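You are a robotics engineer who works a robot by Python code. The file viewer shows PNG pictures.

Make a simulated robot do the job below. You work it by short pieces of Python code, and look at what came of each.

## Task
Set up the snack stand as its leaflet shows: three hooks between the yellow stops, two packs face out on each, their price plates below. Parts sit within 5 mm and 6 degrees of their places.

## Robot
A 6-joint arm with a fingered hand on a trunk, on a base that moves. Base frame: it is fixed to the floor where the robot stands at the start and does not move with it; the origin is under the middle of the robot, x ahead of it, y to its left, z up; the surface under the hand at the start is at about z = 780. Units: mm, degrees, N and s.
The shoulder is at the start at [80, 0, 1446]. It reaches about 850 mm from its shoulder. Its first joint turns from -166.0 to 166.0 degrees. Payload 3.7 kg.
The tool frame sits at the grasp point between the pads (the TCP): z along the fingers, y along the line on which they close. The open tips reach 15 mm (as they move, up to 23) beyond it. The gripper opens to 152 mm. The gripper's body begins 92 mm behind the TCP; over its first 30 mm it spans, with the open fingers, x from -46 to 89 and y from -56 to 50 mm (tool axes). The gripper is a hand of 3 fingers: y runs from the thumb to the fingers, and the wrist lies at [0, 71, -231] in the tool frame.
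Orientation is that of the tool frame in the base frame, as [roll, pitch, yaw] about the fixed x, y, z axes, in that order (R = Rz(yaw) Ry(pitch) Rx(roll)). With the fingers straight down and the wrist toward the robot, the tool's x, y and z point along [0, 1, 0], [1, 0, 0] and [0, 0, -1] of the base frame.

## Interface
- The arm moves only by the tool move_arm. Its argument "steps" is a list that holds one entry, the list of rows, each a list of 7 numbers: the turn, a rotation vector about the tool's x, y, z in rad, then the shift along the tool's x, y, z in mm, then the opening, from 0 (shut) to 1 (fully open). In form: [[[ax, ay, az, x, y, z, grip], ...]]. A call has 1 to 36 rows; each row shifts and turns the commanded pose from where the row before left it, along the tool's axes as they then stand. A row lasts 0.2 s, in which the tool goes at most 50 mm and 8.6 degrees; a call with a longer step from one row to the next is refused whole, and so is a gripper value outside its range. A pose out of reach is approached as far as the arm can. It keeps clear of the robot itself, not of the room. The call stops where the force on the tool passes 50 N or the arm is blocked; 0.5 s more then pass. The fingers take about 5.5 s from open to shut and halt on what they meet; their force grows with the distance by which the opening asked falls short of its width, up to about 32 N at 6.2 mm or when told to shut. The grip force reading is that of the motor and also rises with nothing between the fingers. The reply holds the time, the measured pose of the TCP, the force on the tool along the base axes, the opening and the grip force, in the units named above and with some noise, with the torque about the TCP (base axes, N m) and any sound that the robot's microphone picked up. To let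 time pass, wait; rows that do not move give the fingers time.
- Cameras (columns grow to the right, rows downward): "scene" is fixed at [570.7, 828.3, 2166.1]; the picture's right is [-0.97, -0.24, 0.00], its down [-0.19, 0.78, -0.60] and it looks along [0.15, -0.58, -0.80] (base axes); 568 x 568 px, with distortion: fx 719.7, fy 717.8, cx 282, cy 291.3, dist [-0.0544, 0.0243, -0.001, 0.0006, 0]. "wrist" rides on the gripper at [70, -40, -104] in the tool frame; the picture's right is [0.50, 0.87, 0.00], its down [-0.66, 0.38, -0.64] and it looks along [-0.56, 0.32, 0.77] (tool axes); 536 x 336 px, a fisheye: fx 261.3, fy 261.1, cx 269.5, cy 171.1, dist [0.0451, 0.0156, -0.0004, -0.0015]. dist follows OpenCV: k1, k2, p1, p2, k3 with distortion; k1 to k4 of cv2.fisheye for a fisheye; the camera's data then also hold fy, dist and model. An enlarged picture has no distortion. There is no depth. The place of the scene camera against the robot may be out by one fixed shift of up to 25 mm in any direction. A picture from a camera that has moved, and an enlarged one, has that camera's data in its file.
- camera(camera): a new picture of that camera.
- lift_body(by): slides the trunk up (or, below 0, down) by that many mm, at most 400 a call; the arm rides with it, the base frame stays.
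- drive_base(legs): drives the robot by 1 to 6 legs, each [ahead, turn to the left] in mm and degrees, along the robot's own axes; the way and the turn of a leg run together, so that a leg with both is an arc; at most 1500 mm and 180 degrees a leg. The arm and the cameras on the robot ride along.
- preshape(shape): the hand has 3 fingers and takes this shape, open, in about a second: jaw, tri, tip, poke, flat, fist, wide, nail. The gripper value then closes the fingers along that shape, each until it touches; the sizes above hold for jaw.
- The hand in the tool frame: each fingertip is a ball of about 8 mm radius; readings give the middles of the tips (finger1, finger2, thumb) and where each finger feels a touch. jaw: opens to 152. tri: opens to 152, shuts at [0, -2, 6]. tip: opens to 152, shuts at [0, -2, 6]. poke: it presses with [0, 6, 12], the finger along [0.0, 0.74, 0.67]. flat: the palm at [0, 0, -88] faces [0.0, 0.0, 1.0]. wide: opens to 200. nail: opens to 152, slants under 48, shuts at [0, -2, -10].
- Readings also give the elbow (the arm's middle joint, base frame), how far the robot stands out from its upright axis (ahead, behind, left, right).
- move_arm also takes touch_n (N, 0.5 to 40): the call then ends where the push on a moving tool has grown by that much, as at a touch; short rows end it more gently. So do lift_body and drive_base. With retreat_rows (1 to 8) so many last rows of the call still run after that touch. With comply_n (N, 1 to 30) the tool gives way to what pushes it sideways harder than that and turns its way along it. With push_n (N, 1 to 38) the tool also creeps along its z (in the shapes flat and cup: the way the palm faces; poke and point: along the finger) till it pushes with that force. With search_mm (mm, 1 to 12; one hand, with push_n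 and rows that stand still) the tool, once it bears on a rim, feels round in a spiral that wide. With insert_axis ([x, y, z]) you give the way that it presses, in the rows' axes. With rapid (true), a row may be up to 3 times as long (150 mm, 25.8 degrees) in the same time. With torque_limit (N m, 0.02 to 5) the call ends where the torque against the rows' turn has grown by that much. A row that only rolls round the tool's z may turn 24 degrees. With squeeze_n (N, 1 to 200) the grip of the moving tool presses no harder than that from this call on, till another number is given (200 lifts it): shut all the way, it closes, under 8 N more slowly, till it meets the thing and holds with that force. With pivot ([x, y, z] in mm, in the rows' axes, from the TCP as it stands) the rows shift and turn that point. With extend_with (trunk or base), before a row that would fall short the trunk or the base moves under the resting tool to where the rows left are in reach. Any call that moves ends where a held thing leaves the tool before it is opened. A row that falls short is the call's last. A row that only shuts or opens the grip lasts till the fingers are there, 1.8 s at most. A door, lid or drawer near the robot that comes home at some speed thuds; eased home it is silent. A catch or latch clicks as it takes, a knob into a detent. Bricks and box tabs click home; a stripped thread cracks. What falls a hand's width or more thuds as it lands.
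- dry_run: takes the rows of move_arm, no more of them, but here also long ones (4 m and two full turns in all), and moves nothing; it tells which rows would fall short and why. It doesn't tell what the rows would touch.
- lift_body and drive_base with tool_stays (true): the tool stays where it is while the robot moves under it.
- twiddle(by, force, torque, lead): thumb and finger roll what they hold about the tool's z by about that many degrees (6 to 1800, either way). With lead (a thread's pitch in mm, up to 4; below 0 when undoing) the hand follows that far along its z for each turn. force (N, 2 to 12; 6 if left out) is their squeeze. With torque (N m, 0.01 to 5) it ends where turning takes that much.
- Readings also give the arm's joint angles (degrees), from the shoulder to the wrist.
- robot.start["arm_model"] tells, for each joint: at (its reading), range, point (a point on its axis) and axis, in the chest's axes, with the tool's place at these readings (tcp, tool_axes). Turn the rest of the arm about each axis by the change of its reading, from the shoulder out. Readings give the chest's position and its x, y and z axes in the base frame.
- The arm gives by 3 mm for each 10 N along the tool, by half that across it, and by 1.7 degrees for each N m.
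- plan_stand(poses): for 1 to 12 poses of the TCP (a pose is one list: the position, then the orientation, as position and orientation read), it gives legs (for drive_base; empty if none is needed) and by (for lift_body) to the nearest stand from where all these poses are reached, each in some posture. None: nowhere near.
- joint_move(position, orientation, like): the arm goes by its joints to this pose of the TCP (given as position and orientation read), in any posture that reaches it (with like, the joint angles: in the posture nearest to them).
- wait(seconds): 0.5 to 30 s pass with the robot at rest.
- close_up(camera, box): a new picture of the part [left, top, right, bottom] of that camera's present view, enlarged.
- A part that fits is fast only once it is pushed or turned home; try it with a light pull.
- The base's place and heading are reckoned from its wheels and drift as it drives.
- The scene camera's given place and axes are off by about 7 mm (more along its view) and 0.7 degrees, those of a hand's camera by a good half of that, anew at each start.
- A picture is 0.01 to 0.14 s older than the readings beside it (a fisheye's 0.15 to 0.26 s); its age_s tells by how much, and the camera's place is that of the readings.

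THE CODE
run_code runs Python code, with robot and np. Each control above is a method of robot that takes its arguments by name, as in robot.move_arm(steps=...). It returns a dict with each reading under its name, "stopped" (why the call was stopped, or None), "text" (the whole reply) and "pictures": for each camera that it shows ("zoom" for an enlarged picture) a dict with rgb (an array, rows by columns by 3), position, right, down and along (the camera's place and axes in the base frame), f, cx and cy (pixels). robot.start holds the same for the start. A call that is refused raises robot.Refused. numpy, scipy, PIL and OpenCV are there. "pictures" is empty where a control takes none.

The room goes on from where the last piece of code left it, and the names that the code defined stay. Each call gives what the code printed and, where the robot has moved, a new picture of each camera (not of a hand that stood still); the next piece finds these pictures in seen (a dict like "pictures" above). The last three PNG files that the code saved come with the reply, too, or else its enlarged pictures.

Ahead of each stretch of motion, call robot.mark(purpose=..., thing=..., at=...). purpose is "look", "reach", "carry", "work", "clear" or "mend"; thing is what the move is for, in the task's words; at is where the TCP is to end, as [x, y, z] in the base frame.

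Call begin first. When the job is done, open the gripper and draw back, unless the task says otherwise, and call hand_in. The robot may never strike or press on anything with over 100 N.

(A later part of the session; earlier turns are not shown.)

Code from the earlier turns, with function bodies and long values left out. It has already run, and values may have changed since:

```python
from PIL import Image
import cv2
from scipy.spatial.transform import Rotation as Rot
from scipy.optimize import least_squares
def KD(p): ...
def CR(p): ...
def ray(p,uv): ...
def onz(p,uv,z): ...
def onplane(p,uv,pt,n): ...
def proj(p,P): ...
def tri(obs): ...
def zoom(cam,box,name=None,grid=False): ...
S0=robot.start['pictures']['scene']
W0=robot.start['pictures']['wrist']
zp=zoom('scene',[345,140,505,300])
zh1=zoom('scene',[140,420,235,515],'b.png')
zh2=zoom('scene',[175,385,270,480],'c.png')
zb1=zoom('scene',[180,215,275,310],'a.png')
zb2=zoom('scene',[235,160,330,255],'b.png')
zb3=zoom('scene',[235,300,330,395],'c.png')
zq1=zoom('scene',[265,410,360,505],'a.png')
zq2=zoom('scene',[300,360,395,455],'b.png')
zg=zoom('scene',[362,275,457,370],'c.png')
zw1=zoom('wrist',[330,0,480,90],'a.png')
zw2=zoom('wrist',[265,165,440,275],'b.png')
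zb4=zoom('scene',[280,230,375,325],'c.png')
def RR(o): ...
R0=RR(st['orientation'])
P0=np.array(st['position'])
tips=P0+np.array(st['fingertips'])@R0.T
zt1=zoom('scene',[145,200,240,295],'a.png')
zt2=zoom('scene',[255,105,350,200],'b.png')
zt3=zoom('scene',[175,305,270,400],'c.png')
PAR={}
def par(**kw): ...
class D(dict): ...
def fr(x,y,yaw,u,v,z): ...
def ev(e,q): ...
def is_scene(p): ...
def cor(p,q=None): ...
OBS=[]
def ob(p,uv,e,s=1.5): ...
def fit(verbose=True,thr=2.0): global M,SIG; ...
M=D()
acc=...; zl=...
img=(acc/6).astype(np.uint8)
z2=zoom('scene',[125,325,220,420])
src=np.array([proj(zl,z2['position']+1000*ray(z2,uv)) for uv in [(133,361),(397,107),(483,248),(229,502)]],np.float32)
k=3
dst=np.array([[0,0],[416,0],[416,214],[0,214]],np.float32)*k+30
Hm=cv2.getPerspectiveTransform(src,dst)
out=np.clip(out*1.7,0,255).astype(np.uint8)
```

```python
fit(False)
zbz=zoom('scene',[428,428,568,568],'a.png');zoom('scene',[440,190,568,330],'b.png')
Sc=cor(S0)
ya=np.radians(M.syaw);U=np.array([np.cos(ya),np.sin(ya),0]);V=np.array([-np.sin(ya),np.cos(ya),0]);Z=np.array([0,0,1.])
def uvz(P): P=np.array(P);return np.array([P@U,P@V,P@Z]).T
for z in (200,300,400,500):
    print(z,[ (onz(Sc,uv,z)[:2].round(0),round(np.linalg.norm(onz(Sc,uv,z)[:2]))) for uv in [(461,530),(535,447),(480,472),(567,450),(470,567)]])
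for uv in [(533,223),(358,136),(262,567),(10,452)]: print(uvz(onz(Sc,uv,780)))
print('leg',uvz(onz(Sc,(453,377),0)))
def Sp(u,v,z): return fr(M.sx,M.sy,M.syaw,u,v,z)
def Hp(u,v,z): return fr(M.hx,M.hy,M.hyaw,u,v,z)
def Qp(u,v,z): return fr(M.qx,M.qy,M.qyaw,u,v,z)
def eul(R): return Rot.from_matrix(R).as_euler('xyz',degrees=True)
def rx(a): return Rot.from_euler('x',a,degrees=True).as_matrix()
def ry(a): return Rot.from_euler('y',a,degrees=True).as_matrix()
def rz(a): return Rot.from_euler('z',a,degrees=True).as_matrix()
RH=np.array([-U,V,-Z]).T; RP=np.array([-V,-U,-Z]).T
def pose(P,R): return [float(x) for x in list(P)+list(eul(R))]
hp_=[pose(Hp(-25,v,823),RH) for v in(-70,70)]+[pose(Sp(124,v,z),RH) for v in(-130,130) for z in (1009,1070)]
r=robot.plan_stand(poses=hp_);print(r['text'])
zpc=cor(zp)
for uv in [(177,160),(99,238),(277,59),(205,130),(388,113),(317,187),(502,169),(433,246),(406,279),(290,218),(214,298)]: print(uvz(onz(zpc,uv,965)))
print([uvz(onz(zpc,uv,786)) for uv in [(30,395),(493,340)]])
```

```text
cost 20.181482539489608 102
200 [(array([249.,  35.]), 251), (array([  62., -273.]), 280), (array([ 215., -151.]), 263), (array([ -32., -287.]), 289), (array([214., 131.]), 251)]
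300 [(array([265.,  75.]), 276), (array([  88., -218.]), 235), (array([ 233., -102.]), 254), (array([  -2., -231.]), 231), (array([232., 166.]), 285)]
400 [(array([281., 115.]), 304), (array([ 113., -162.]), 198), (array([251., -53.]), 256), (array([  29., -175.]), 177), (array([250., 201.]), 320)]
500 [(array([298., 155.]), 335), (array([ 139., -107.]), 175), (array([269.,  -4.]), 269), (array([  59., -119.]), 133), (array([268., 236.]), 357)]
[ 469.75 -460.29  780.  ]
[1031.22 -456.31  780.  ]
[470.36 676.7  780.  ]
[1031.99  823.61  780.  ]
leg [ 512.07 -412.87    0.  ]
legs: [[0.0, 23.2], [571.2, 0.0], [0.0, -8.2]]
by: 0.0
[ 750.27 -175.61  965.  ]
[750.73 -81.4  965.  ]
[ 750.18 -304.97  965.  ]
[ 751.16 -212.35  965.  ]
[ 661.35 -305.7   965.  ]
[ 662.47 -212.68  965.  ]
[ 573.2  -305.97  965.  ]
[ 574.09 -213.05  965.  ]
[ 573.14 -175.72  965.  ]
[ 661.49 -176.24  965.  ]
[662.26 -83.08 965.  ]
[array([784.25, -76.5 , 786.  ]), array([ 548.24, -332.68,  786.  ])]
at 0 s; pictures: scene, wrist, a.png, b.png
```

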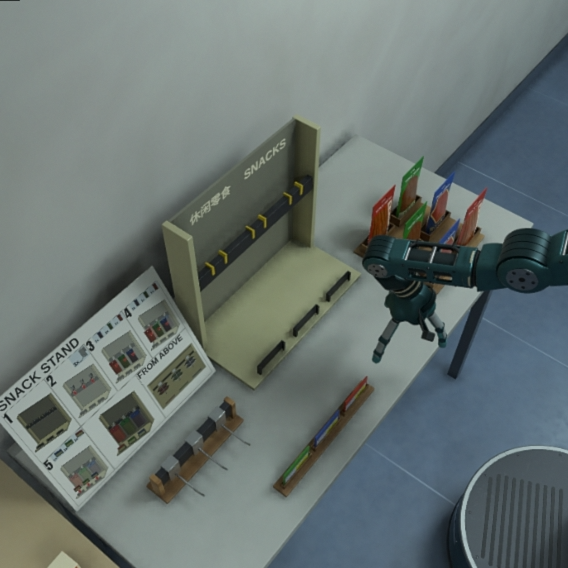

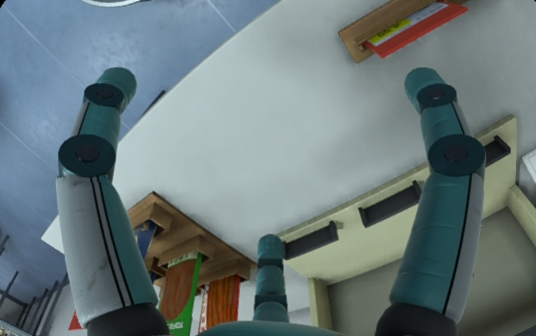

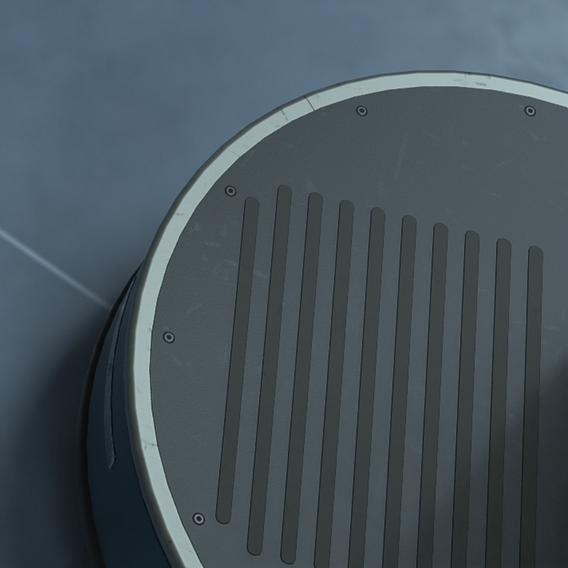

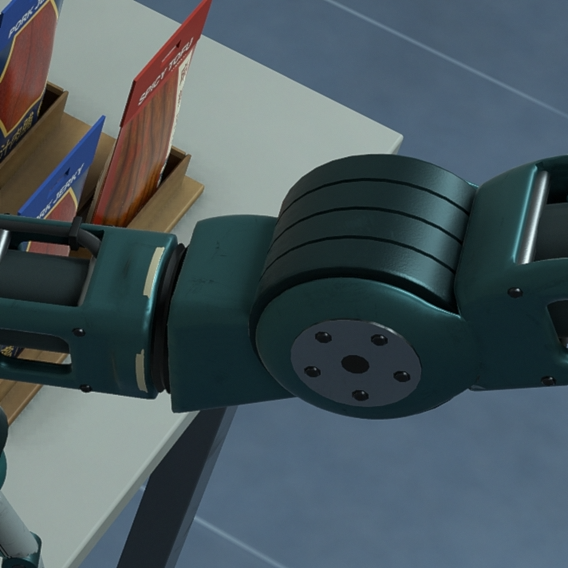

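```python
AM=robot.start['arm_model'];JI=[0,1,3,4,5,6]
Aat=np.array(AM['at'])[JI];Arg=np.array(AM['range'])[JI];Apt=np.array(AM['point'])[JI];Aax=np.array(AM['axis'])[JI];Aax/=np.linalg.norm(Aax,axis=1)[:,None]
Atc=np.array(AM['tcp']);ARt=np.array(AM['tool_axes']).T
def rod(a,t):
    K=np.array([[0,-a[2],a[1]],[a[2],0,-a[0]],[-a[1],a[0],0]]);return np.eye(3)+np.sin(t)*K+(1-np.cos(t))*K@K
def fk(q):
    R=np.eye(3);t=np.zeros(3);pts=[];axs=[]
    for i in range(6):
        pts.append(R@Apt[i]+t);axs.append(R@Aax[i])
        Ri=rod(Aax[i],np.radians(q[i]-Aat[i]));t=R@(Apt[i]-Ri@Apt[i])+t;R=R@Ri
    return R@Atc+t,R@ARt,np.array(pts),np.array(axs)
def ik(P,R,q0,ch,Rc):
    P=Rc.T@(np.array(P)-ch);R=Rc.T@R;q=np.array(q0,float)
    for it in range(40):
        p,r,pts,axs=fk(q);e=np.r_[(P-p)/300,cv2.Rodrigues(R@r.T)[0].ravel()]
        if np.linalg.norm(e)<1e-4:break
        J=np.r_[np.cross(axs,p-pts).T/300,axs.T]
        dq=np.degrees(J.T@np.linalg.solve(J@J.T+1e-4*np.eye(6),e));q+=dq*min(1,15/np.abs(dq).max())
        q[2]=max(q[2],13)
    return q,np.linalg.norm(e)*300,pts@Rc.T+ch
def interp(P0,R0,P1,R1,n):
    rv=Rot.from_matrix(R0.T@R1).as_rotvec()
    return [(P0+(P1-P0)*s,R0@Rot.from_rotvec(rv*s).as_matrix()) for s in np.arange(1,n+1)/n]
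def W_(u,v,z): return U*u+V*v+Z*z
def chain(way,q,ch,Rc,pr=True):
    p,r,_,_=fk(q);P=Rc@p+ch;R=Rc@r
    for nm,P1,R1 in way:
        mm=999;me=0;mj=0;ms=999;ez=9999
        n=int(max(np.linalg.norm(P1-P)/30,np.degrees(Rot.from_matrix(R.T@R1).magnitude())/6,1))+1
        for Pi,Ri in interp(P,R,P1,R1,n):
            qn,e,pts=ik(Pi,Ri,q,ch,Rc);mj=max(mj,np.abs(qn-q).max());q=qn;me=max(me,e);mm=min(mm,(q-Arg[:,0]).min(),(Arg[:,1]-q).min());ms=min(ms,abs(q[4]));ez=min(ez,pts[2][2])
        if pr: print(f'{nm:10s}',q.round(0),f'err {me:.1f} margin {mm:.0f} jump {mj:.0f} sing {ms:.0f} elbow',uvz(pts[2]).round(0))
        P,R=P1,R1
    return q
def test(bu,bv,hd,z):
    ch=W_(bu,bv,z);Rc=rz(hd)
    way=[('mid',W_(680,480,950),RH),('h2',Hp(-25,-70,823),RH),('s',Sp(124,-130,1009),RH),('h1',Hp(-25,0,823),RH@rx(-10)),('s',Sp(124,0,1069),RH@rx(-10)),('h0',Hp(-25,70,823),RH@rx(-17)),('s',Sp(124,130,1069),RH@rx(-17))]
    for nm,u,v,sv,t in [('b',575,-130,-130,20),('g',663,-130,0,20),('r',575,-260,130,0),('b',663,-260,-130,20),('r',750,-130,130,0),('g',750,-260,0,20)]:
        o=28 if t>0 else -28
        way+=[('p'+nm,W_(u,v+o,950),RP@ry(t)),('s',Sp(120,sv+o,1009),RP@ry(t))]
    for v in(-104,104): way+=[('q',Qp(0,v,840),RP),('s',Sp(14,-v*1.25,840),RP)]
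    chain(way,Aat,ch,Rc)
print((RH@rx(-10)@[0,0,-1])@V,(RP@ry(20)@[0,0,-1])@V)
test(350,170,25,1350)
```

```text
-0.17364817766693033 0.34202014332566866
mid        [  -1.   27.   97.  -49. -146.  -78.] err 0.0 margin -31 jump 20 sing 127 elbow [ 526.  372. 1063.]
h2         [  -2.   28.   68.  -30. -125.  -50.] err 0.0 margin -28 jump 7 sing 125 elbow [ 522.  377. 1064.]
s          [  62.   37.   92.  -42. -112. -126.] err 0.0 margin -14 jump 7 sing 112 elbow [ 631.  175. 1100.]
h1         [  -5.   32.   61.  -20. -117.  -42.] err 0.0 margin -14 jump 7 sing 114 elbow [ 531.  400. 1081.]
s          [  51.   43.   99.  -42. -132. -124.] err 0.0 margin -20 jump 8 sing 121 elbow [ 661.  220. 1124.]
h0         [  -7.   41.   46.  -13. -106.  -36.] err 0.0 margin -21 jump 11 sing 106 elbow [ 543.  436. 1115.]
s          [  38.   44.   97.  -36. -140. -108.] err 0.0 margin -25 jump 11 sing 112 elbow [ 661.  278. 1129.]
pb         [ 117.    4.  130.   30.  -98. -241.] err 0.0 margin -69 jump 10 sing 98 elbow [ 425.  176. 1012.]
s          [  59.   25.  113.   -8.  -94. -202.] err 0.0 margin -65 jump 6 sing 94 elbow [ 576.  197. 1056.]
pg         [ 102.   10.  121.   21.  -92. -232.] err 0.0 margin -60 jump 5 sing 92 elbow [ 461.  153. 1021.]
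s          [  39.   25.  113.  -21.  -98. -189.] err 0.0 margin -56 jump 5 sing 92 elbow [ 576.  258. 1055.]
pr         [ 127.   45.   62.   39.  -96. -250.] err 0.0 margin -78 jump 11 sing 96 elbow [ 454.  -33. 1135.]
s          [  40.   26.  114.   -5. -101. -175.] err 0.0 margin -74 jump 10 sing 99 elbow [ 584.  257. 1060.]
pb         [ 112.   27.   94.   27.  -86. -244.] err 0.0 margin -72 jump 5 sing 86 elbow [ 485.   64. 1061.]
s          [  59.   25.  113.   -8.  -94. -202.] err 0.0 margin -69 jump 4 sing 87 elbow [ 576.  197. 1056.]
pr         [ 103.   36.   81.   32.  -91. -227.] err 0.0 margin -55 jump 7 sing 91 elbow [ 535.   45. 1093.]
s          [  40.   26.  114.   -5. -101. -175.] err 0.0 margin -51 jump 6 sing 93 elbow [ 584.  257. 1060.]
pg         [ 103.   34.   81.   22.  -77. -239.] err 0.0 margin -67 jump 6 sing 77 elbow [ 532.   51. 1087.]
s          [  39.   25.  113.  -21.  -98. -189.] err 0.0 margin -64 jump 6 sing 79 elbow [ 576.  258. 1055.]
q          [  11.  -39.  138.  -25.  -68. -140.] err 0.0 margin -15 jump 11 sing 68 elbow [ 256.  117. 1061.]
s          [  31.   -2.  114.  -12.  -73. -163.] err 0.0 margin 9 jump 9 sing 68 elbow [ 424.  236. 1008.]
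q          [ -28.   -5.  116.  -39.  -98. -114.] err 0.0 margin 14 jump 7 sing 74 elbow [ 405.  237. 1007.]
s          [  82.    4.  106.   22.  -76. -212.] err 0.0 margin -40 jump 10 sing 69 elbow [ 454.  196. 1013.]
at 0 s; pictures: none, as the robot has not moved
```

```python
def RT(psi,lean=0,tilt=0):
    # psi: direction of tool y from U; lean>0: wrist to the left; tilt>0: wrist toward the robot
    y=U*np.cos(np.radians(psi))+V*np.sin(np.radians(psi));R=np.array([np.cross(Z,y),y,-Z]).T
    return rod(V,np.radians(-tilt))@rod(U,np.radians(-lean))@R
print(uvz(RT(90,20,0)@[0,0,-1]),uvz(RT(90,0,20)@[0,0,-1]))
L1=np.linalg.norm(Apt[2]-Apt[1]);L2=np.linalg.norm(Apt[4]-Apt[2])
off=np.arcsin(Aax[3][2])-np.arcsin((Apt[4]-Apt[2])[2]/L2)
def quick(P,R,sh):
    w=P+R@[0,71,-231]-sh;h=np.hypot(w[...,0],w[...,1]);d=np.hypot(h,w[...,2])
    b=np.arccos(np.clip((L2**2+d**2-L1**2)/(2*L2*d),-1,1));ph=np.arctan2(w[...,2],h)+b+off
    f=np.stack([w[...,0]/h*np.cos(ph),w[...,1]/h*np.cos(ph),np.sin(ph)],-1)
    a=R@[0,-.6428,.766];q4=np.degrees(np.arccos(f@a));q5=np.degrees(np.arctan2(f@R[:,0],f@(R@[0,.766,.6428])))
    return d,q4,q5
print(L1,L2,np.degrees(off),quick(P0,R0,np.array([80,0,1447.])))
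G=np.array([[u,v,z] for u in range(260,401,20) for v in range(-200,600,20) for z in range(1240,1461,20)],float);GS=G@np.array([U,V,Z])
def score(L):
    s=np.full(len(G),99.);sg=None
    for P,R in L:
        d,q4,q5=quick(P,R,GS)
        if sg is None: sg=q5
        q5=(q5-sg+180)%360-180+sg
        s=np.minimum.reduce([s,(604-d)/3,(d-260)/3,115-q4,172-abs(q5)])
    return s
def best(nm,L):
    s=score(L);o=[]
    for um in (300,340,400):
        i=np.argmax(np.where(G[:,0]<=um,s,-999));o.append((G[i].tolist(),round(s[i])))
    print(nm,o);return s
for psi,ls in [(90,(0,0,-10)),(90,(-10,-10,-10)),(90,(0,-15,-15)),(150,(12,0,0))]:
    L=[]
    for hv,sv,l in zip((-70,0,70),(-130,0,130),ls):
        R=RT(psi,l);L+=[(Hp(-25,hv,823),R),(Hp(-25,hv,890),R),(Sp(124,sv,1009),R),(Sp(110,sv,1060),R)]
    best(('hook',psi,ls),L)
for lb,lg,lr in[(0,0,-20),(-20,-20,-20)]:
    L=[]
    for u,v,sv,l in [(575,-130,-130,lb),(663,-130,0,lg),(575,-260,130,lr),(663,-260,-130,lb),(750,-130,130,lr),(750,-260,0,lg)]:
        R=RT(120,l);L+=[(W_(u,v+20,945),R),(W_(u,v+20,1120),R),(Sp(130,sv+28,1012),R),(Sp(50,sv+28,1020),R)]
    sp=best(('pack',lb,lg,lr),L)
for psi in (120,60,0,-60,-120,180):
    R=RT(psi);L=[(Qp(0,v,z),R) for v in(-104,104) for z in (838,890)]+[(Sp(14,v,z),R) for v in(-130,130) for z in (840,890)]
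    s=best(('plate',psi),L)
    m=(G[:,0]==320)&(G[:,1]==-20);print('   ',s[m].round(0))
```

```text
[-0.    0.34  0.94] [-0.34  0.    0.94]
343.1042261470995 264.061451181349 7.623244829645863 (np.float64(603.4606797768042), np.float64(115.4746931124722), np.float64(-7.757891415814509))
('hook', 90, (0, 0, -10)) [([300.0, 340.0, 1400.0], -4), ([340.0, 380.0, 1440.0], 0), ([360.0, 380.0, 1460.0], 1)]
('hook', 90, (-10, -10, -10)) [([300.0, 320.0, 1380.0], -5), ([340.0, 360.0, 1420.0], -1), ([400.0, 420.0, 1460.0], 1)]
('hook', 90, (0, -15, -15)) [([300.0, 340.0, 1400.0], -3), ([340.0, 360.0, 1440.0], 0), ([380.0, 420.0, 1460.0], 2)]
('hook', 150, (12, 0, 0)) [([260.0, 280.0, 1320.0], -2), ([260.0, 280.0, 1320.0], -2), ([260.0, 280.0, 1320.0], -2)]
('pack', 0, 0, -20) [([280.0, 120.0, 1440.0], -1), ([280.0, 120.0, 1440.0], -1), ([280.0, 120.0, 1440.0], -1)]
('pack', -20, -20, -20) [([280.0, 80.0, 1460.0], -8), ([280.0, 80.0, 1460.0], -8), ([280.0, 80.0, 1460.0], -8)]
('plate', 120) [([300.0, 280.0, 1460.0], 5), ([340.0, 360.0, 1460.0], 6), ([400.0, 440.0, 1440.0], 8)]
    [-28. -26. -24. -22. -19. -17. -20. -23. -26. -29. -32. -36.]
('plate', 60) [([280.0, 240.0, 1460.0], -13), ([280.0, 240.0, 1460.0], -13), ([280.0, 240.0, 1460.0], -13)]
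    [-55. -52. -49. -45. -42. -38. -34. -30. -33. -36. -40. -43.]
('plate', 0) [([300.0, 160.0, 1460.0], -19), ([340.0, 100.0, 1460.0], -14), ([360.0, 80.0, 1460.0], -12)]
    [-46. -43. -40. -36. -33. -29. -25. -21. -25. -28. -31. -35.]
('plate', -60) [([300.0, 120.0, 1420.0], 0), ([340.0, 120.0, 1460.0], 1), ([340.0, 120.0, 1460.0], 1)]
    [-21. -19. -17. -14. -12.  -9.  -6.  -3.  -6. -10. -14. -18.]
('plate', -120) [([300.0, 260.0, 1360.0], 10), ([320.0, 280.0, 1380.0], 11), ([320.0, 280.0, 1380.0], 11)]
    [-15. -16. -16. -16. -17. -17. -18. -19. -20. -21. -25. -29.]
('plate', 180) [([300.0, -40.0, 1280.0], 3), ([340.0, -40.0, 1300.0], 4), ([400.0, -20.0, 1360.0], 5)]
    [ -2.   0.   1.   1.   2.   2.   1.  -2.  -6.  -9. -13. -17.]
at 0 s; pictures: none, as the robot has not moved
```

```python
def hand_spheres(r=14):
    S=[]
    for a in (30,150,270):
        d=np.array([np.cos(np.radians(a)),np.sin(np.radians(a)),0])
        for z,rr,rad in [(-45,r+20,13),(-70,r+20,12),(-100,31,22),(-120,28,22)]: S.append(list(d*rr+[0,0,z])+[rad])
    S+=[[0,0,-128,44],[0,12,-160,37],[0,32,-185,38],[0,52,-208,42],[0,71,-231,47],[70,-40,-106,18],[58,-33,-118,13],[44,-25,-130,14]]
    return np.array(S)
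HS=hand_spheres()
def boxes():
    s=uvz(Sp(0,0,0));B={}
    B['back']=([s[0]+M.up,s[1]-M.W,780],[s[0]+M.ub,s[1]+M.W,M.zt])
    B['L']=([s[0]+M.uw,s[1]+M.W-M.tw,780],[s[0]+M.ub,s[1]+M.W,M.zt]);B['R']=([s[0]+M.uw,s[1]-M.W,780],[s[0]+M.ub,s[1]-M.W+M.tw,M.zt])
    B['table']=([470,-460,700],[1031,824,792]);B['leaf']=([790,s[1]+M.W+5,780],[1031,824,960]);B['wall']=([1060,-1000,0],[1200,1000,2000])
    return B
BX=boxes()
def clear(P,R,extra={},who=False):
    c=uvz(P+HS[:,:3]@R.T);o=(999,None)
    for k,(a,b) in {**BX,**extra}.items():
        d=np.linalg.norm(np.maximum(np.maximum(a-c,c-b),0),axis=1)-HS[:,3]
        if d.min()<o[0]:o=(d.min(),k,int(d.argmin()))
    return o if who else o[0]
us=np.arange(260,401,20);vs=np.arange(-200,600,20);zs_=np.arange(1240,1461,20)
def opts(gen,cl=8):
    O=[];Sx=[]
    for key,L,ex in gen:
        if min(clear(P,R,ex) for P,R in L)<cl: continue
        O.append(key);Sx.append(score(L)-0.02*abs(key[1]))
    Sx=np.array(Sx);return O,Sx
def hookgen(hv,sv):
    for psi in(30,90,150,-30,-90,-150):
        for l in range(-40,41,10):
            for g in (25,40):
                R=RT(psi,l);yield (psi,l,g),[(Hp(-g,hv,823),R),(Hp(-g,hv,880),R),(Sp(149-g,sv,1009),R),(Sp(145-g,sv,1055),R)],{}
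def packgen(u,v,sv):
    for psi in(0,60,120,180,-60,-120):
        for l in range(-40,41,10):
            for o in (28,-28):
                R=RT(psi,l);yield (psi,l,o),[(W_(u,v+o,950),R),(W_(u,v+o,1020),R),(Sp(130,sv+o,1012),R),(Sp(50,sv+o,1020),R)],{'p':([570,-310,780],[755,-80,958])}
def plategen(v,sv):
    for psi in(0,60,120,180,-60,-120):
        for l in range(-30,31,10):
            R=RT(psi,l);yield (psi,l),[(Qp(0,v,838),R),(Qp(0,v,880),R),(Sp(14,sv,840),R),(Sp(14,sv,885),R)],{'p':([726+70,0,840],[900,370,1020])}
TK={}
for hv in(-70,0,70):
    for sv in(-130,0,130): TK['h',hv,sv]=opts(hookgen(hv,sv))
PK=[(575,-130,-130),(663,-130,0),(575,-260,130),(663,-260,-130),(750,-130,130),(750,-260,0)]
for a in PK: TK[('p',)+a]=opts(packgen(*a))
for a in [(-104,130),(0,-130),(104,0)]: TK[('q',)+a]=opts(plategen(*a))
import itertools
def grid(k): return TK[k][1].max(0)
gh=np.max([np.min([grid(('h',hv,sv)) for hv,sv in zip((-70,0,70),pm)],0) for pm in itertools.permutations((-130,0,130))],0)
gp=np.min([grid(k) for k in TK if k[0]=='p'],0);gq=np.min([grid(k) for k in TK if k[0]=='q'],0)
np.set_printoptions(linewidth=250)
print('   ',' '.join(f'{v//10:3d}' for v in vs))
for n,g in(('hook',gh),('pack',gp),('plate',gq)):
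    print(n);g=g.reshape(len(us),len(vs),len(zs_)).max(2)
    for u,row in zip(us,g): print(u,' '.join(f'{max(x,-9):3.0f}' for x in row))
```

```text
-20 -18 -16 -14 -12 -10  -8  -6  -4  -2   0   2   4   6   8  10  12  14  16  18  20  22  24  26  28  30  32  34  36  38  40  42  44  46  48  50  52  54  56  58
hook
260  -9  -9  -9  -9  -9  -9  -9  -9  -9  -9  -9  -9  -9  -8  -3   2   7  11  11   9   8   6   5   3   2   0  -0  -0   1  -1  -0  -0  -0  -1  -3  -4  -5  -5  -6  -9
280  -9  -9  -9  -9  -9  -9  -9  -9  -9  -9  -9  -9  -9  -4   1   6   8  10  10   9   7   6   4   3   1   0  -1  -2  -1  -1  -1  -2   0  -0  -2  -3  -4  -6  -5  -6
300  -9  -9  -9  -9  -9  -9  -9  -9  -9  -9  -9  -9  -6  -1   3   6   8  10  10   8   7   5   4   5   3   2   2   0   0  -2  -2  -2  -1  -0  -0  -3  -3  -6  -7  -7
320  -9  -9  -9  -9  -9  -9  -9  -9  -9  -9  -9  -8  -3   0   2   5   7   9  10   8   6   5   3   5   6   4   3   3   1   1  -1  -1  -2  -2  -1  -1  -4  -5  -6  -7
340  -9  -9  -9  -9  -9  -9  -9  -9  -9  -9  -9  -6  -2   0   3   4   7   9   9   7   6   4   5   5   7   7   5   4   4   2   2   0  -1  -2  -2  -3  -2  -4  -6  -6
360  -9  -9  -9  -9  -9  -9  -9  -9  -9  -9  -9  -5  -3  -0   2   4   7   9   9   7   5   4   5   6   5   5   6   5   5   3   4   1   2   1   0  -0  -1  -2  -3  -5
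380  -9  -9  -9  -9  -9  -9  -9  -9  -9  -9  -8  -6  -3  -0   2   4   7   8   8   6   5   5   4   3   3   5   4   3   5   5   3   3   3   2   1   1   0   0  -1  -2
400  -9  -9  -9  -9  -9  -9  -9  -9  -9  -9  -9  -6  -3  -1   0   4   6   7   8   6   4   3   2   2   3   2   2   4   3   4   5   5   4   4   3   2   2   2   1   0
pack
260  -9  -9  -9  -9  -8  -8  -9  -9  -9  -9  -7  -4  -1   1   2   1   1   2   1  -0  -2  -3  -5  -6  -5  -3  -7  -9  -9  -9  -9  -9  -9  -9  -9  -9  -9  -9  -9  -9
280  -9  -9  -9  -8  -8  -9  -9  -9  -8  -5  -3   0   3   2   1   3   2   1  -1  -2  -3  -5  -6  -6  -4  -3  -3  -9  -9  -9  -9  -9  -9  -9  -9  -9  -9  -9  -9  -9
300  -9  -9  -8  -9  -9  -9  -9  -7  -4  -1   2   3   2   2   3   2   0  -1  -3  -4  -5  -6  -7  -5  -4  -2  -1  -7  -9  -9  -9  -9  -9  -9  -9  -9  -9  -9  -9  -9
320  -9  -9  -9  -9  -8  -9  -6  -4  -0   3   3   1   3   2   1  -0  -2  -3  -4  -6  -7  -8  -6  -5  -4  -2  -1  -5  -9  -9  -9  -9  -9  -9  -9  -9  -9  -9  -9  -9
340  -9  -9  -9  -8  -8  -6  -2  -0   3   2   1   3   2   0  -1  -2  -4  -5  -6  -7  -9  -7  -6  -5  -4  -2  -1  -4  -9  -9  -9  -9  -9  -9  -9  -9  -9  -9  -9  -9
360  -9  -8  -8  -6  -5  -3   1   2   1   1   2   1  -0  -2  -3  -4  -6  -7  -8  -9  -9  -8  -6  -5  -4  -2  -0  -3  -9  -9  -9  -9  -9  -9  -9  -9  -9  -9  -9  -9
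380  -7  -7  -6  -6  -2   0   2   0   1   1  -0  -2  -3  -4  -6  -7  -8  -9  -9  -9  -9  -8  -6  -5  -3  -2  -1  -3  -8  -9  -9  -9  -9  -9  -9  -9  -9  -9  -9  -9
400  -6  -7  -4  -3  -1   0   0   1   0  -2  -3  -4  -5  -7  -8  -9  -9  -9  -9  -9  -9  -8  -6  -5  -4  -2  -1  -3  -8  -9  -9  -9  -9  -9  -9  -9  -9  -9  -9  -9
plate
260  -9  -9  -9  -9  -7  -4  -1   2   2   5   5   8   9  10  12  13  13  13  12  12  10  10   9   8   9   7   8   8   7   7   6   6   4   3   1   3   4   3  -1  -4
280  -9  -9  -9  -9  -7  -4  -1   2   4   7   8  10  12  12  13  15  16  15  13  13  12  13  11  11  11  10  10  10   9   9   9   7   8   5   5   3   4   5   4   0
300  -9  -9  -9  -9  -7  -4  -1   2   6   8  11  11  13  14  14  16  18  16  15  14  15  14  14  13  13  13  11  12  12  11  11  11   9  10   7   7   5   5   6   3
320  -9  -9  -9  -9  -5  -2   1   3   5   9  12  13  14  16  17  18  18  17  17  17  16  15  16  15  15  14  15  14  14  14  14  12  14  11   9   8   7   6   7   4
340  -9  -9  -9  -9  -6  -3  -0   4   7   9  12  15  16  17  19  20  20  20  19  18  16  18  16  18  16  16  15  16  16  15  16  16  14  11  10   8   9   6   7   5
360  -9  -9  -9  -8  -4  -1   1   3   6  10  11  14  17  18  19  20  22  21  19  19  19  18  20  18  19  18  17  17  16  17  15  16  14  13  12  10   9   8   9   5
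380  -9  -9  -9  -8  -6  -3   1   5   7   9  13  14  17  18  22  22  21  21  21  21  18  20  20  20  18  18  18  16  17  16  15  16  14  15  12  12   9   9  10   6
400  -9  -9  -9  -8  -4  -2   1   3   8   9  12  15  16  20  20  20  20  20  20  20  20  18  21  18  16  18  16  14  18  14  14  15  13  14  13  12  10   9   9   3
at 0 s; pictures: none, as the robot has not moved
```

```python
def detail(u,v,kinds='hpq',n=5):
    m=np.where((G[:,0]==u)&(G[:,1]==v))[0];print('shoulder',u,v)
    for k,(O,Sx) in TK.items():
        if k[0] not in kinds: continue
        s=Sx[:,m];b=s.max(1);i=np.argsort(-b)[:n]
        print(k,[(O[j],int(G[m[s[j].argmax()],2]),round(b[j])) for j in i])
detail(280,100);detail(260,140);detail(320,0,'p')
```

```text
shoulder 280 100
('h', -70, -130) [((150, -10, 40), 1280, 10), ((150, 0, 40), 1240, 6), ((150, 10, 40), 1240, -6), ((90, -10, 40), 1260, -8), ((90, 0, 40), 1240, -15)]
('h', -70, 0) [((150, -40, 25), 1320, 20), ((150, -40, 40), 1340, 20), ((150, -30, 25), 1320, 17), ((150, -30, 40), 1340, 16), ((150, -20, 25), 1300, 13)]
('h', -70, 130) [((150, -40, 25), 1300, 21), ((150, -40, 40), 1320, 21), ((150, -30, 25), 1300, 18), ((150, -30, 40), 1320, 18), ((150, -20, 25), 1280, 15)]
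('h', 0, -130) [((150, -10, 40), 1240, -2), ((150, 0, 40), 1240, -12), ((90, -10, 40), 1240, -22), ((-30, 0, 40), 1260, -22), ((-30, 0, 25), 1240, -23)]
('h', 0, 0) [((150, -40, 25), 1280, 13), ((150, -40, 40), 1300, 13), ((150, -30, 25), 1260, 10), ((150, -30, 40), 1280, 9), ((150, -20, 40), 1260, 6)]
('h', 0, 130) [((150, -40, 25), 1260, 16), ((150, -40, 40), 1280, 16), ((150, -30, 25), 1240, 12), ((150, -30, 40), 1280, 11), ((150, -20, 40), 1240, 8)]
('h', 70, -130) [((150, -10, 40), 1240, -20), ((150, 0, 40), 1240, -32), ((-30, 0, 40), 1240, -36), ((-30, 0, 25), 1240, -39), ((90, -10, 40), 1240, -40)]
('h', 70, 0) [((150, -40, 40), 1240, 6), ((150, -40, 25), 1240, 3), ((150, -30, 40), 1240, -1), ((150, -30, 25), 1240, -4), ((150, -20, 40), 1240, -10)]
('h', 70, 130) [((150, -40, 40), 1240, 6), ((150, -40, 25), 1240, 3), ((150, -30, 40), 1240, -1), ((150, -30, 25), 1240, -4), ((150, -20, 40), 1240, -10)]
('p', 575, -130, -130) [((120, 0, 28), 1420, 11), ((120, 10, 28), 1400, 10), ((120, -10, 28), 1440, 10), ((120, 20, 28), 1360, 9), ((120, 20, -28), 1400, 9)]
('p', 663, -130, 0) [((120, -20, -28), 1420, 12), ((120, -10, -28), 1420, 11), ((120, 0, -28), 1400, 10), ((120, -20, 28), 1420, 10), ((120, -10, 28), 1400, 9)]
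('p', 575, -260, 130) [((120, -20, 28), 1360, 3), ((120, -20, -28), 1340, 0), ((120, -30, -28), 1340, 0), ((120, -40, -28), 1320, -1), ((120, -10, -28), 1340, -1)]
('p', 663, -260, -130) [((120, 0, 28), 1420, 11), ((120, -10, 28), 1440, 10), ((120, 10, 28), 1400, 10), ((120, 20, -28), 1400, 9), ((120, 20, 28), 1380, 8)]
('p', 750, -130, 130) [((120, -20, -28), 1400, 6), ((120, -10, -28), 1380, 4), ((120, -20, 28), 1360, 3), ((120, 0, -28), 1340, 1), ((120, 10, -28), 1260, -3)]
('p', 750, -260, 0) [((120, -10, 28), 1400, 9), ((120, 0, -28), 1380, 8), ((120, 10, -28), 1360, 8), ((120, 0, 28), 1380, 7), ((120, 20, -28), 1320, 6)]
('q', -104, 130) [((120, -30), 1380, 15), ((120, -20), 1400, 12), ((120, -10), 1400, 5), ((120, 0), 1400, 0), ((120, 10), 1380, -6)]
('q', 0, -130) [((120, -30), 1400, 16), ((120, -20), 1440, 14), ((120, -10), 1460, 11), ((120, 0), 1460, 9), ((120, 10), 1440, 2)]
('q', 104, 0) [((120, -30), 1420, 18), ((120, -20), 1420, 14), ((120, -10), 1420, 9), ((120, 0), 1400, 2), ((120, 10), 1360, -4)]
shoulder 260 140
('h', -70, -130) [((150, -10, 40), 1300, 13), ((150, 0, 40), 1260, 8), ((150, 10, 40), 1240, 1), ((90, -10, 40), 1260, -3), ((90, 0, 40), 1240, -10)]
('h', -70, 0) [((150, -40, 40), 1340, 22), ((150, -40, 25), 1300, 20), ((150, -30, 25), 1320, 20), ((150, -30, 40), 1340, 20), ((150, -20, 25), 1300, 18)]
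('h', -70, 130) [((150, -40, 40), 1320, 23), ((150, -40, 25), 1300, 21), ((150, -30, 25), 1300, 21), ((150, -30, 40), 1320, 20), ((150, -20, 40), 1320, 18)]
('h', 0, -130) [((150, -10, 40), 1240, 5), ((150, 0, 40), 1240, -6), ((90, -10, 40), 1240, -16), ((150, 10, 40), 1240, -17), ((-30, 0, 40), 1280, -20)]
('h', 0, 0) [((150, -40, 40), 1300, 17), ((150, -40, 25), 1280, 17), ((150, -30, 25), 1260, 14), ((150, -30, 40), 1280, 13), ((150, -20, 25), 1240, 11)]
('h', 0, 130) [((150, -40, 25), 1260, 19), ((150, -40, 40), 1280, 18), ((150, -30, 40), 1280, 15), ((150, -30, 25), 1260, 15), ((150, -20, 40), 1260, 11)]
('h', 70, -130) [((150, -10, 40), 1240, -13), ((150, 0, 40), 1240, -24), ((-30, 0, 40), 1240, -31), ((90, -10, 40), 1240, -33), ((-30, 0, 25), 1240, -35)]
('h', 70, 0) [((150, -40, 40), 1240, 11), ((150, -40, 25), 1240, 8), ((150, -30, 40), 1240, 5), ((150, -30, 25), 1240, 2), ((150, -20, 40), 1240, -3)]
('h', 70, 130) [((150, -40, 40), 1240, 11), ((150, -40, 25), 1240, 8), ((150, -30, 40), 1240, 5), ((150, -30, 25), 1240, 2), ((150, -20, 40), 1240, -3)]
('p', 575, -130, -130) [((120, 0, 28), 1380, 9), ((120, -10, 28), 1400, 8), ((120, 10, 28), 1380, 7), ((120, 20, 28), 1360, 6), ((120, 20, -28), 1380, 6)]
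('p', 663, -130, 0) [((120, -20, -28), 1380, 9), ((120, -10, -28), 1380, 9), ((120, 0, -28), 1360, 9), ((120, -20, 28), 1380, 9), ((120, 10, -28), 1320, 8)]
('p', 575, -260, 130) [((120, -20, 28), 1340, 2), ((120, -20, -28), 1320, -1), ((120, -10, -28), 1300, -1), ((120, -30, -28), 1300, -2), ((120, 0, -28), 1360, -2)]
('p', 663, -260, -130) [((120, -10, 28), 1380, 9), ((120, 0, 28), 1380, 9), ((120, 10, 28), 1360, 7), ((120, 20, 28), 1340, 6), ((120, 20, -28), 1360, 6)]
('p', 750, -130, 130) [((120, -20, -28), 1360, 6), ((120, -10, -28), 1340, 4), ((120, -20, 28), 1340, 3), ((120, 0, -28), 1300, 1), ((120, 10, -28), 1240, -3)]
('p', 750, -260, 0) [((120, 10, -28), 1320, 8), ((120, 20, -28), 1260, 7), ((120, 0, 28), 1340, 6), ((120, 10, 28), 1300, 5), ((120, -10, 28), 1340, 3)]
('q', -104, 130) [((120, -30), 1380, 17), ((120, -20), 1400, 11), ((120, -10), 1400, 7), ((120, 0), 1380, 2), ((120, 10), 1380, -3)]
('q', 0, -130) [((120, -30), 1380, 14), ((120, -20), 1420, 11), ((120, -10), 1440, 9), ((120, 0), 1440, 7), ((120, 10), 1440, 3)]
('q', 104, 0) [((120, -30), 1400, 16), ((120, -20), 1420, 14), ((120, -10), 1420, 10), ((120, 0), 1420, 5), ((120, 10), 1380, 0)]
shoulder 320 0
('p', 575, -130, -130) [((120, 0, 28), 1460, 13), ((120, -10, 28), 1460, 13), ((120, 20, -28), 1420, 12), ((120, 10, 28), 1440, 10), ((120, 20, 28), 1400, 8)]
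('p', 663, -130, 0) [((120, -20, -28), 1460, 13), ((120, -10, -28), 1460, 11), ((120, -20, 28), 1460, 9), ((120, 0, -28), 1440, 8), ((120, -10, 28), 1440, 7)]
('p', 575, -260, 130) [((120, -20, -28), 1400, 3), ((120, -30, -28), 1420, 2), ((120, -40, -28), 1420, 1), ((120, -10, -28), 1380, 1), ((120, -20, 28), 1400, -3)]
('p', 663, -260, -130) [((120, -10, 28), 1460, 13), ((120, 0, 28), 1460, 13), ((120, 20, -28), 1420, 12), ((120, 10, 28), 1440, 10), ((120, 20, 28), 1400, 8)]
('p', 750, -130, 130) [((120, -20, -28), 1400, 6), ((120, -10, -28), 1380, 1), ((120, -20, 28), 1360, 0), ((120, 0, -28), 1320, -3), ((180, -20, 28), 1240, -7)]
('p', 750, -260, 0) [((120, -10, -28), 1460, 11), ((120, -20, -28), 1460, 11), ((120, -20, 28), 1440, 10), ((120, 0, -28), 1440, 8), ((120, -30, -28), 1420, 8)]
at 0 s; pictures: none, as the robot has not moved
```

```python
import time
LOG=[]
def upd(r,show=True):
    global ST,PM,RM
    ST=r;PM=np.array(r['position']);RM=RR(r['orientation']);LOG.append(r)
    if show:
        print('stopped:',r['stopped'],'| t',r['time_s'],'uvz',uvz(PM),'F',uvz(r['force']),'T',uvz(r['wrist_torque']),'w',r['grip_width'],'gf',r['grasp_force'])
        print('  tips',r['fingertips'],'q',r['joint angles'],'chest',r['chest position'],{k:v for k,v in r.items() if k not in robot.start})
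    return r
upd(robot.start,False)
robot.mark(purpose='reach',thing='hooks',at=[752,-67,923])
r=upd(robot.drive_base(legs=[[220,0]]));print(r['text'])
```

```text
stopped: None | t 2.2 uvz [721.11 243.59 921.7 ] F [ 0.63 -0.71  0.7 ] T [0.02 0.03 0.01] w 152.1 gf 0.0
  tips [[73.3, 41.6, 5.9], [-73.5, 42.1, 6.1], [-0.5, -83.9, 5.9]] q [7.3, 49.9, 0.0, 25.6, -5.2, -115.2, -7.8] chest [225.8, 2.2, 1445.0] {}
time_s: 2.2
position: [758.5, -63.4, 921.7]
orientation: [-179.9, 0.0, 90.2]
force: [0.3, -0.9, 0.7]
wrist_torque: [0.03, 0.02, 0.01]
grip_width: 152.1
grasp_force: 0.0
shape: jaw
fingertips: [[73.3, 41.6, 5.9], [-73.5, 42.1, 6.1], [-0.5, -83.9, 5.9]]
joint angles: [7.3, 49.9, 0.0, 25.6, -5.2, -115.2, -7.8]
elbow: [583.0, -28.5, 1251.6]
trunk travel left (down, up): [-806.0, 34.0]
robot x, y, heading: [219.5, 1.1, 0.5]
stands out: [660.0, 268.0, 304.0, 304.0]
chest position: [225.8, 2.2, 1445.0]
chest axes: [[1.0, 0.0044, -0.0018], [-0.0044, 1.0, 0.0], [0.0018, 0.0, 1.0]]
at 2 s; pictures: scene, wrist
```

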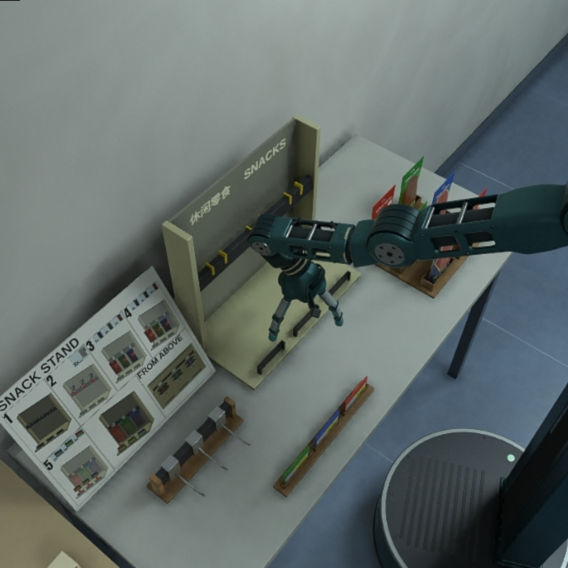

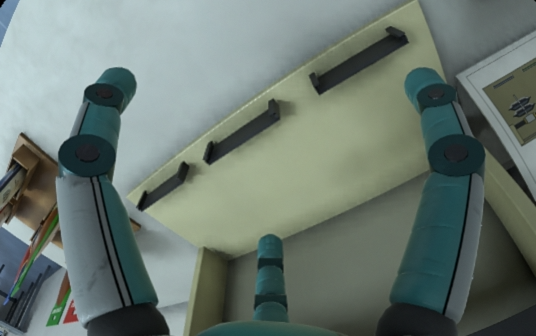

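```python
r=robot.camera(camera='wrist');print(r['text'],r.keys());W1=r['pictures']['wrist']
print(W1['position'],seen['wrist']['position'])
w1a=zoom('wrist',[300,0,430,110],'a.png');w1b=zoom('wrist',[190,85,290,175],'b.png');w1c=zoom('wrist',[120,150,245,275],'c.png')
print(w1a['position'],w1b['position'],w1c['position'],w1a['f'],w1b['f'],w1c['f'])
```

```text
taken dict_keys(['stopped', 'text', 'taken', 'pictures'])
[ 719.3    4.6 1025.7] [ 719.3    4.6 1025.7]
[ 719.3    4.6 1025.7] [ 719.3    4.6 1025.7] [ 719.3    4.6 1025.7] 789.3 1326.8 939.6
at 2 s; pictures: a.png, b.png, c.png
```

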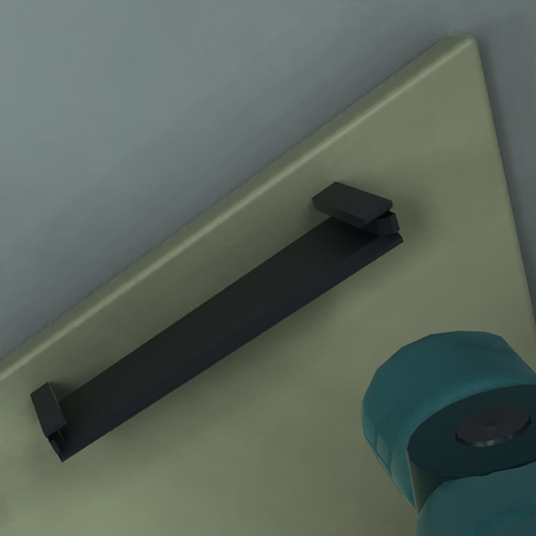

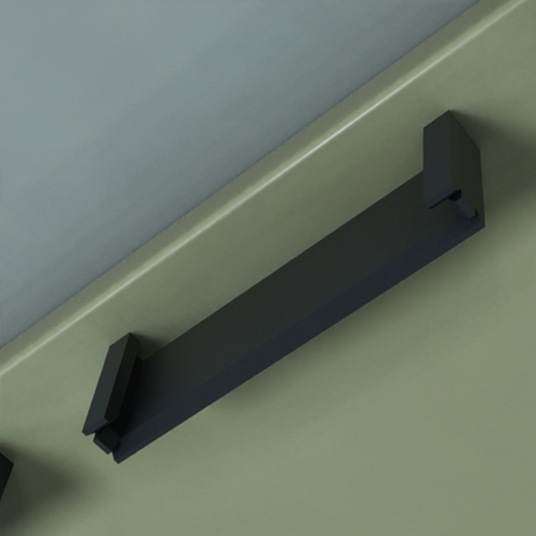

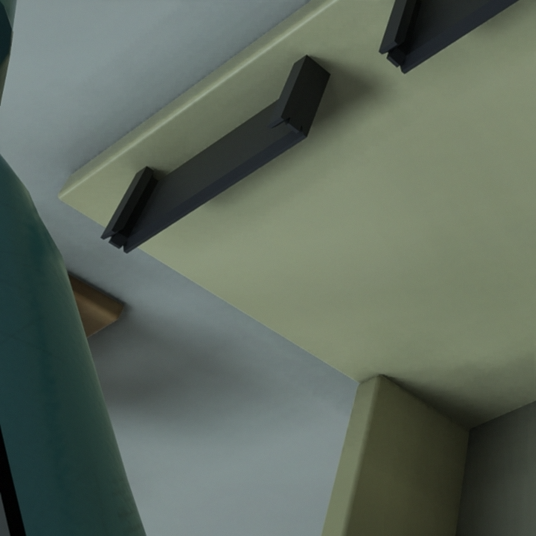

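```python
zg1=zoom('scene',[258,255,353,350],'a.png');w1d=zoom('wrist',[476,60,536,160],'b.png');zk=zoom('scene',[385,215,480,310],'c.png')
P1_,R1_=PM.copy(),RM.copy();tips1=PM+np.array(ST['fingertips'])@RM.T
print(proj(cor(zg1),tips1))
```

```text
[[ 73.55 490.98]
 [175.45 173.72]
 [465.89 399.5 ]]
at 2 s; pictures: a.png, b.png, c.png
```

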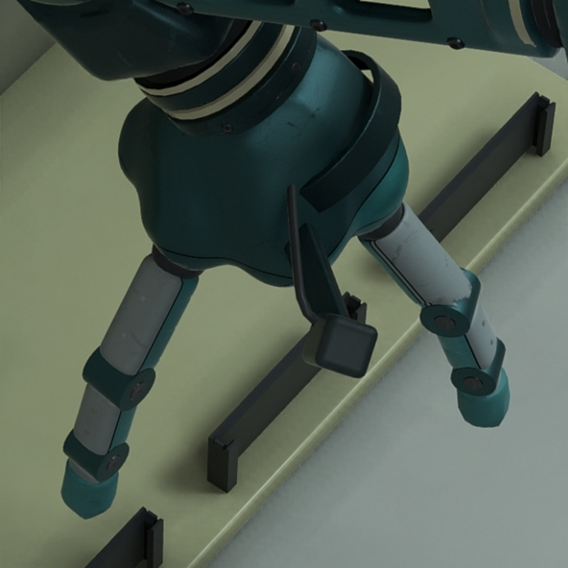

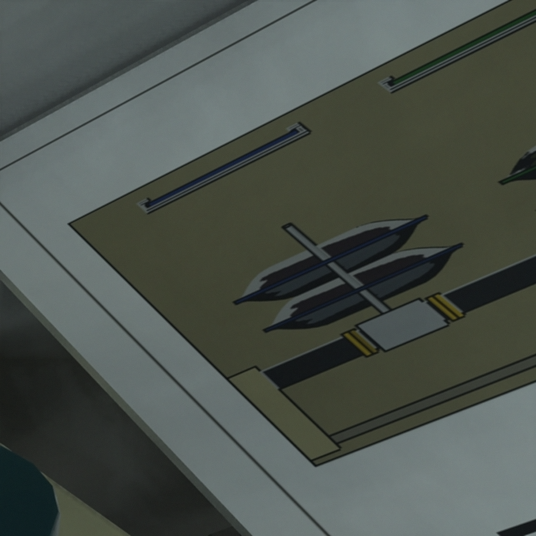

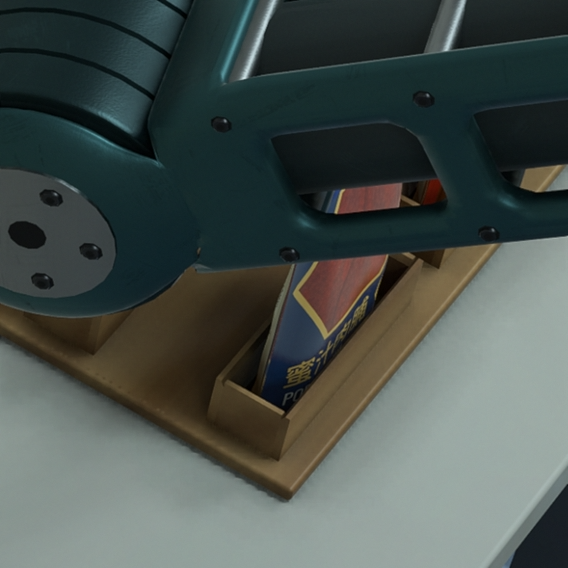

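```python
par(g0x=(0,6),g0y=(0,5),g0r=(0,.5))
for p in (W0,zw1,zw2): p['grp']='g0'
for i in range(3):
    p,uv,e,s=OBS[i];OBS[i]=(p,uv,e+'+A(g0x,g0y,0)',s)
ob(zg1,(89,489),'A(%f,%f,%f)'%tuple(tips1[0]),5);ob(zg1,(483,400),'A(%f,%f,%f)'%tuple(tips1[2]),5)
ob(w1a,(475,36),'S(0,W,zb)',2);ob(w1a,(336,180),'S(uh0,pit+hw,zb)');ob(w1a,(393,202),'S(uh0,pit+hw,zb+hh)');ob(w1a,(404,241),'S(uh1,pit+hw,zb+hh)');ob(w1a,(30,393),'S(uh0,pit-hw,zb)');ob(w1a,(62,462),'S(uh1,pit-hw,zb+hh)');ob(w1a,(45,436),'S(uh0,pit-hw,zb+hh)')
ob(w1b,(449,109),'S(uh0,hw,zb)',2);ob(w1b,(486,227),'S(uh1,hw,zb+hh)',2);ob(w1b,(118,464),'S(uh1,-hw,zb+hh)',2);ob(w1b,(81,432),'S(uh0,-hw,zb+hh)',2);ob(w1b,(111,346),'S(uh0,-hw,zb)',2);ob(w1b,(480,147),'S(uh1,hw,zb)',2)
ob(w1c,(306,54),'S(uh0,-pit+hw,zb)');ob(w1c,(331,74),'S(uh1,-pit+hw,zb)');ob(w1c,(307,138),'S(uh1,-pit+hw,zb+hh)');ob(w1c,(127,253),'S(uh1,-pit-hw,zb+hh)');ob(w1c,(101,237),'S(uh0,-pit-hw,zb+hh)')
ob(w1c,(57,197),'S(0,-W,zb)',2);ob(w1c,(380,373),'S(uw,-W+tw,zb)',2);ob(w1c,(358,383),'S(uw,-W,zb)',2);ob(w1c,(470,430),'S(up,-W+tw,zb)')
fit()
def setframe():
    global U,V,BX
    ya=np.radians(M.syaw);U=np.array([np.cos(ya),np.sin(ya),0]);V=np.array([-np.sin(ya),np.cos(ya),0]);BX=boxes()
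setframe()
PC,RC,GC=PM.copy(),RM.copy(),1.0
def plan(way,v=40,w=7.5,blend=60,ease=True):
    # way: list of (P,R,grip); smooth path from the commanded pose
    N=[np.r_[PC,0,0,0,GC]]
    for P,R,g in way: N.append(np.r_[P,np.degrees(Rot.from_matrix(RC.T@R).as_rotvec()),N[-1][6] if g is None else g])
    D_=[N[0]]
    for i in range(1,len(N)-1):
        a,b,c=N[i-1],N[i],N[i+1];la=np.linalg.norm((b-a)[:3])+1e-6;lc=np.linalg.norm((c-b)[:3])+1e-6
        bl=blend[i-1] if isinstance(blend,(list,tuple)) else blend
        s=b+(a-b)*min(.5,bl/la);e=b+(c-b)*min(.5,bl/lc)
        D_+=[(1-t)**2*s+2*t*(1-t)*b+t*t*e for t in np.linspace(0,1,15)]
    D_.append(N[-1]);D_=np.array(D_);d=np.diff(D_,axis=0)
    c=np.r_[0,np.cumsum(np.max([np.linalg.norm(d[:,:3],axis=1)/v,np.linalg.norm(d[:,3:6],axis=1)/w,np.abs(d[:,6])/0.04],0)+1e-9)]
    T=c[-1]
    if ease and T>1.5:
        n=int(np.ceil(T+2));sp=np.minimum(1,np.minimum(np.arange(1,n+1),np.arange(n,0,-1))/3)
    else: n=max(1,int(np.ceil(T)));sp=np.ones(n)
    s=np.cumsum(sp)/sp.sum()*T
    X=np.array([np.interp(s,c,D_[:,k]) for k in range(7)]).T
    return [(x[:3],RC@Rot.from_rotvec(np.radians(x[3:6])).as_matrix(),x[6]) for x in X]
def torows(ps):
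    P,R=PC,RC;rows=[]
    for P1,R1,g in ps:
        rows.append([float(x) for x in list(Rot.from_matrix(R.T@R1).as_rotvec())+list(R.T@(P1-P))+[np.clip(g,0,1)]]);P,R=P1,R1
    return rows
def check(ps,dz=0,extra={}):
    q=np.array(ST['joint angles'])[JI];ch=np.array(ST['chest position'])+[0,0,dz];Rc=np.array(ST['chest axes']).T
    mm=999;me=0;cl=(999,);ez=9999;el=999
    for P,R,g in ps:
        q,e,pts=ik(P,R,q,ch,Rc);me=max(me,e);mm=min(mm,(q-Arg[:,0]).min(),(Arg[:,1]-q).min());cl=min(cl,clear(P,R,extra,True));ez=min(ez,pts[2][2]);el=min(el,q[2])
    print(f'rows {len(ps)} ikerr {me:.1f} margin {mm:.1f} minelbow {el:.0f} clear {cl} elbowz {ez:.0f} qend',q.round(0))
    return me<1 and mm>-0.7 and cl[0]>3
def run(ps,**kw):
    global PC,RC,GC
    r=upd(robot.move_arm(steps=[torows(ps)],**kw))
    PC,RC,GC=ps[-1][0].copy(),ps[-1][1].copy(),ps[-1][2]
    print('  err',uvz(PM-PC),uvz(np.degrees(Rot.from_matrix(RM@RC.T).as_rotvec())))
    if r['stopped']: PC,RC=PM.copy(),RM.copy();print(r['text'])
    return r
def go(way,v=40,w=7.5,blend=60,ease=True,**kw):
    ps=plan(way,v,w,blend,ease)
    assert check(ps)
    return run(ps,**kw)
def gr(r): return (r-8)/76
Rh1=RT(150,-5)
ps=plan([(PC+W_(-5,110,35),RT(60,-14,14),0.75),(Hp(-50,-75,1070),Rh1,gr(34))],w=8,blend=100);check(ps)
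print(robot.dry_run(steps=[torows(ps)])['text'])
```

```text
sdx=-1.43±4.6, sdy=-11.95±3.6, sdz=-3.25±10.3, srx=0.68±0.1, sry=-0.23±0.2, srz=-0.85±0.2, wdx=-1.39±1.1, wdy=-1.81±1.0, wdz=-0.92±2.2, wrx=0.05±0.1, wry=-0.17±0.2, wrz=0.03±0.2, sx=745.82±1.0, sy=-120.01±1.8, syaw=-23.41±0.3, zb=789.84±2.2, W=207.90±1.5, tw=13.37±0.4, uw=146.98±1.1, ub=213.73±1.6, up=204.62±1.6, zt=1175.98±2.5, uf=152.28±1.2, bd=14.23±0.6, zbar=1035.96±2.1, bh=39.01±0.9, pit=129.28±0.9, sg=20.93±0.5, sh=6.82±0.9, hw=44.29±0.3, uh0=9.70±0.4, uh1=19.39±0.4, hh=30.38±0.4, hx=892.98±2.1, hy=251.07±3.1, hyaw=-23.32±0.3, hz=853.28±4.2, hp=69.46±1.5, sw=14.81±0.2, sd=20.98±0.4, sl=45.28±1.2, rz=36.44±1.1, rl=77.27±0.9, rtz=31.18±1.6, rbl=64.66±1.3, rbz=35.47±2.9, hrz=788.02±4.0, hrL=118.71±0.9, hrf=-18.91±0.9, hrb=39.62±1.1, qx=650.64±1.4, qy=138.55±1.9, qyaw=-23.50±0.3, qz=785.85±2.4, qL=158.78±1.1, qD=17.69±0.3, qp=104.29±1.6, qw=40.44±0.3, qt=839.26±2.1, vv1=189.69±1.5, vv2=177.11±1.4, vv3=189.89±1.5, sfu=3.22±0.6, qru=0.29±0.5, qrv=-0.05±1.5, qbu=0.11±0.6, qbv=0.09±0.6, qgu=0.09±0.6, qgv=-0.05±1.5, h0v=0.07±1.4, h2v=0.07±1.4, g0x=7.58±1.5, g0y=1.60±1.1, g0r=-0.13±0.2
cost 28.605462806792637 126
rows 20 ikerr 0.0 margin -6.9 minelbow 32 clear (np.float64(77.34246665629347), 'leaf', 4) elbowz 1185 qend [ -27.   45.   69.  -37. -100. -109.]
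would fall short: row 2, 3, 4, 6, 14, 15, 16, 17, 18, 19 (row 2: joint 5 at its end (1 is at the shoulder); short by 12.0 mm and 4.0 degrees; another posture of the arm reaches the last pose; with extend_with the robot looks for a place from which the rows are in reach)
fingertips at the last pose, as now bent (base frame): [[732.0, 193.0, 1061.0], [849.0, 280.0, 1073.0], [866.0, 135.0, 1062.0]]
at 2 s; pictures: scene, wrist
```

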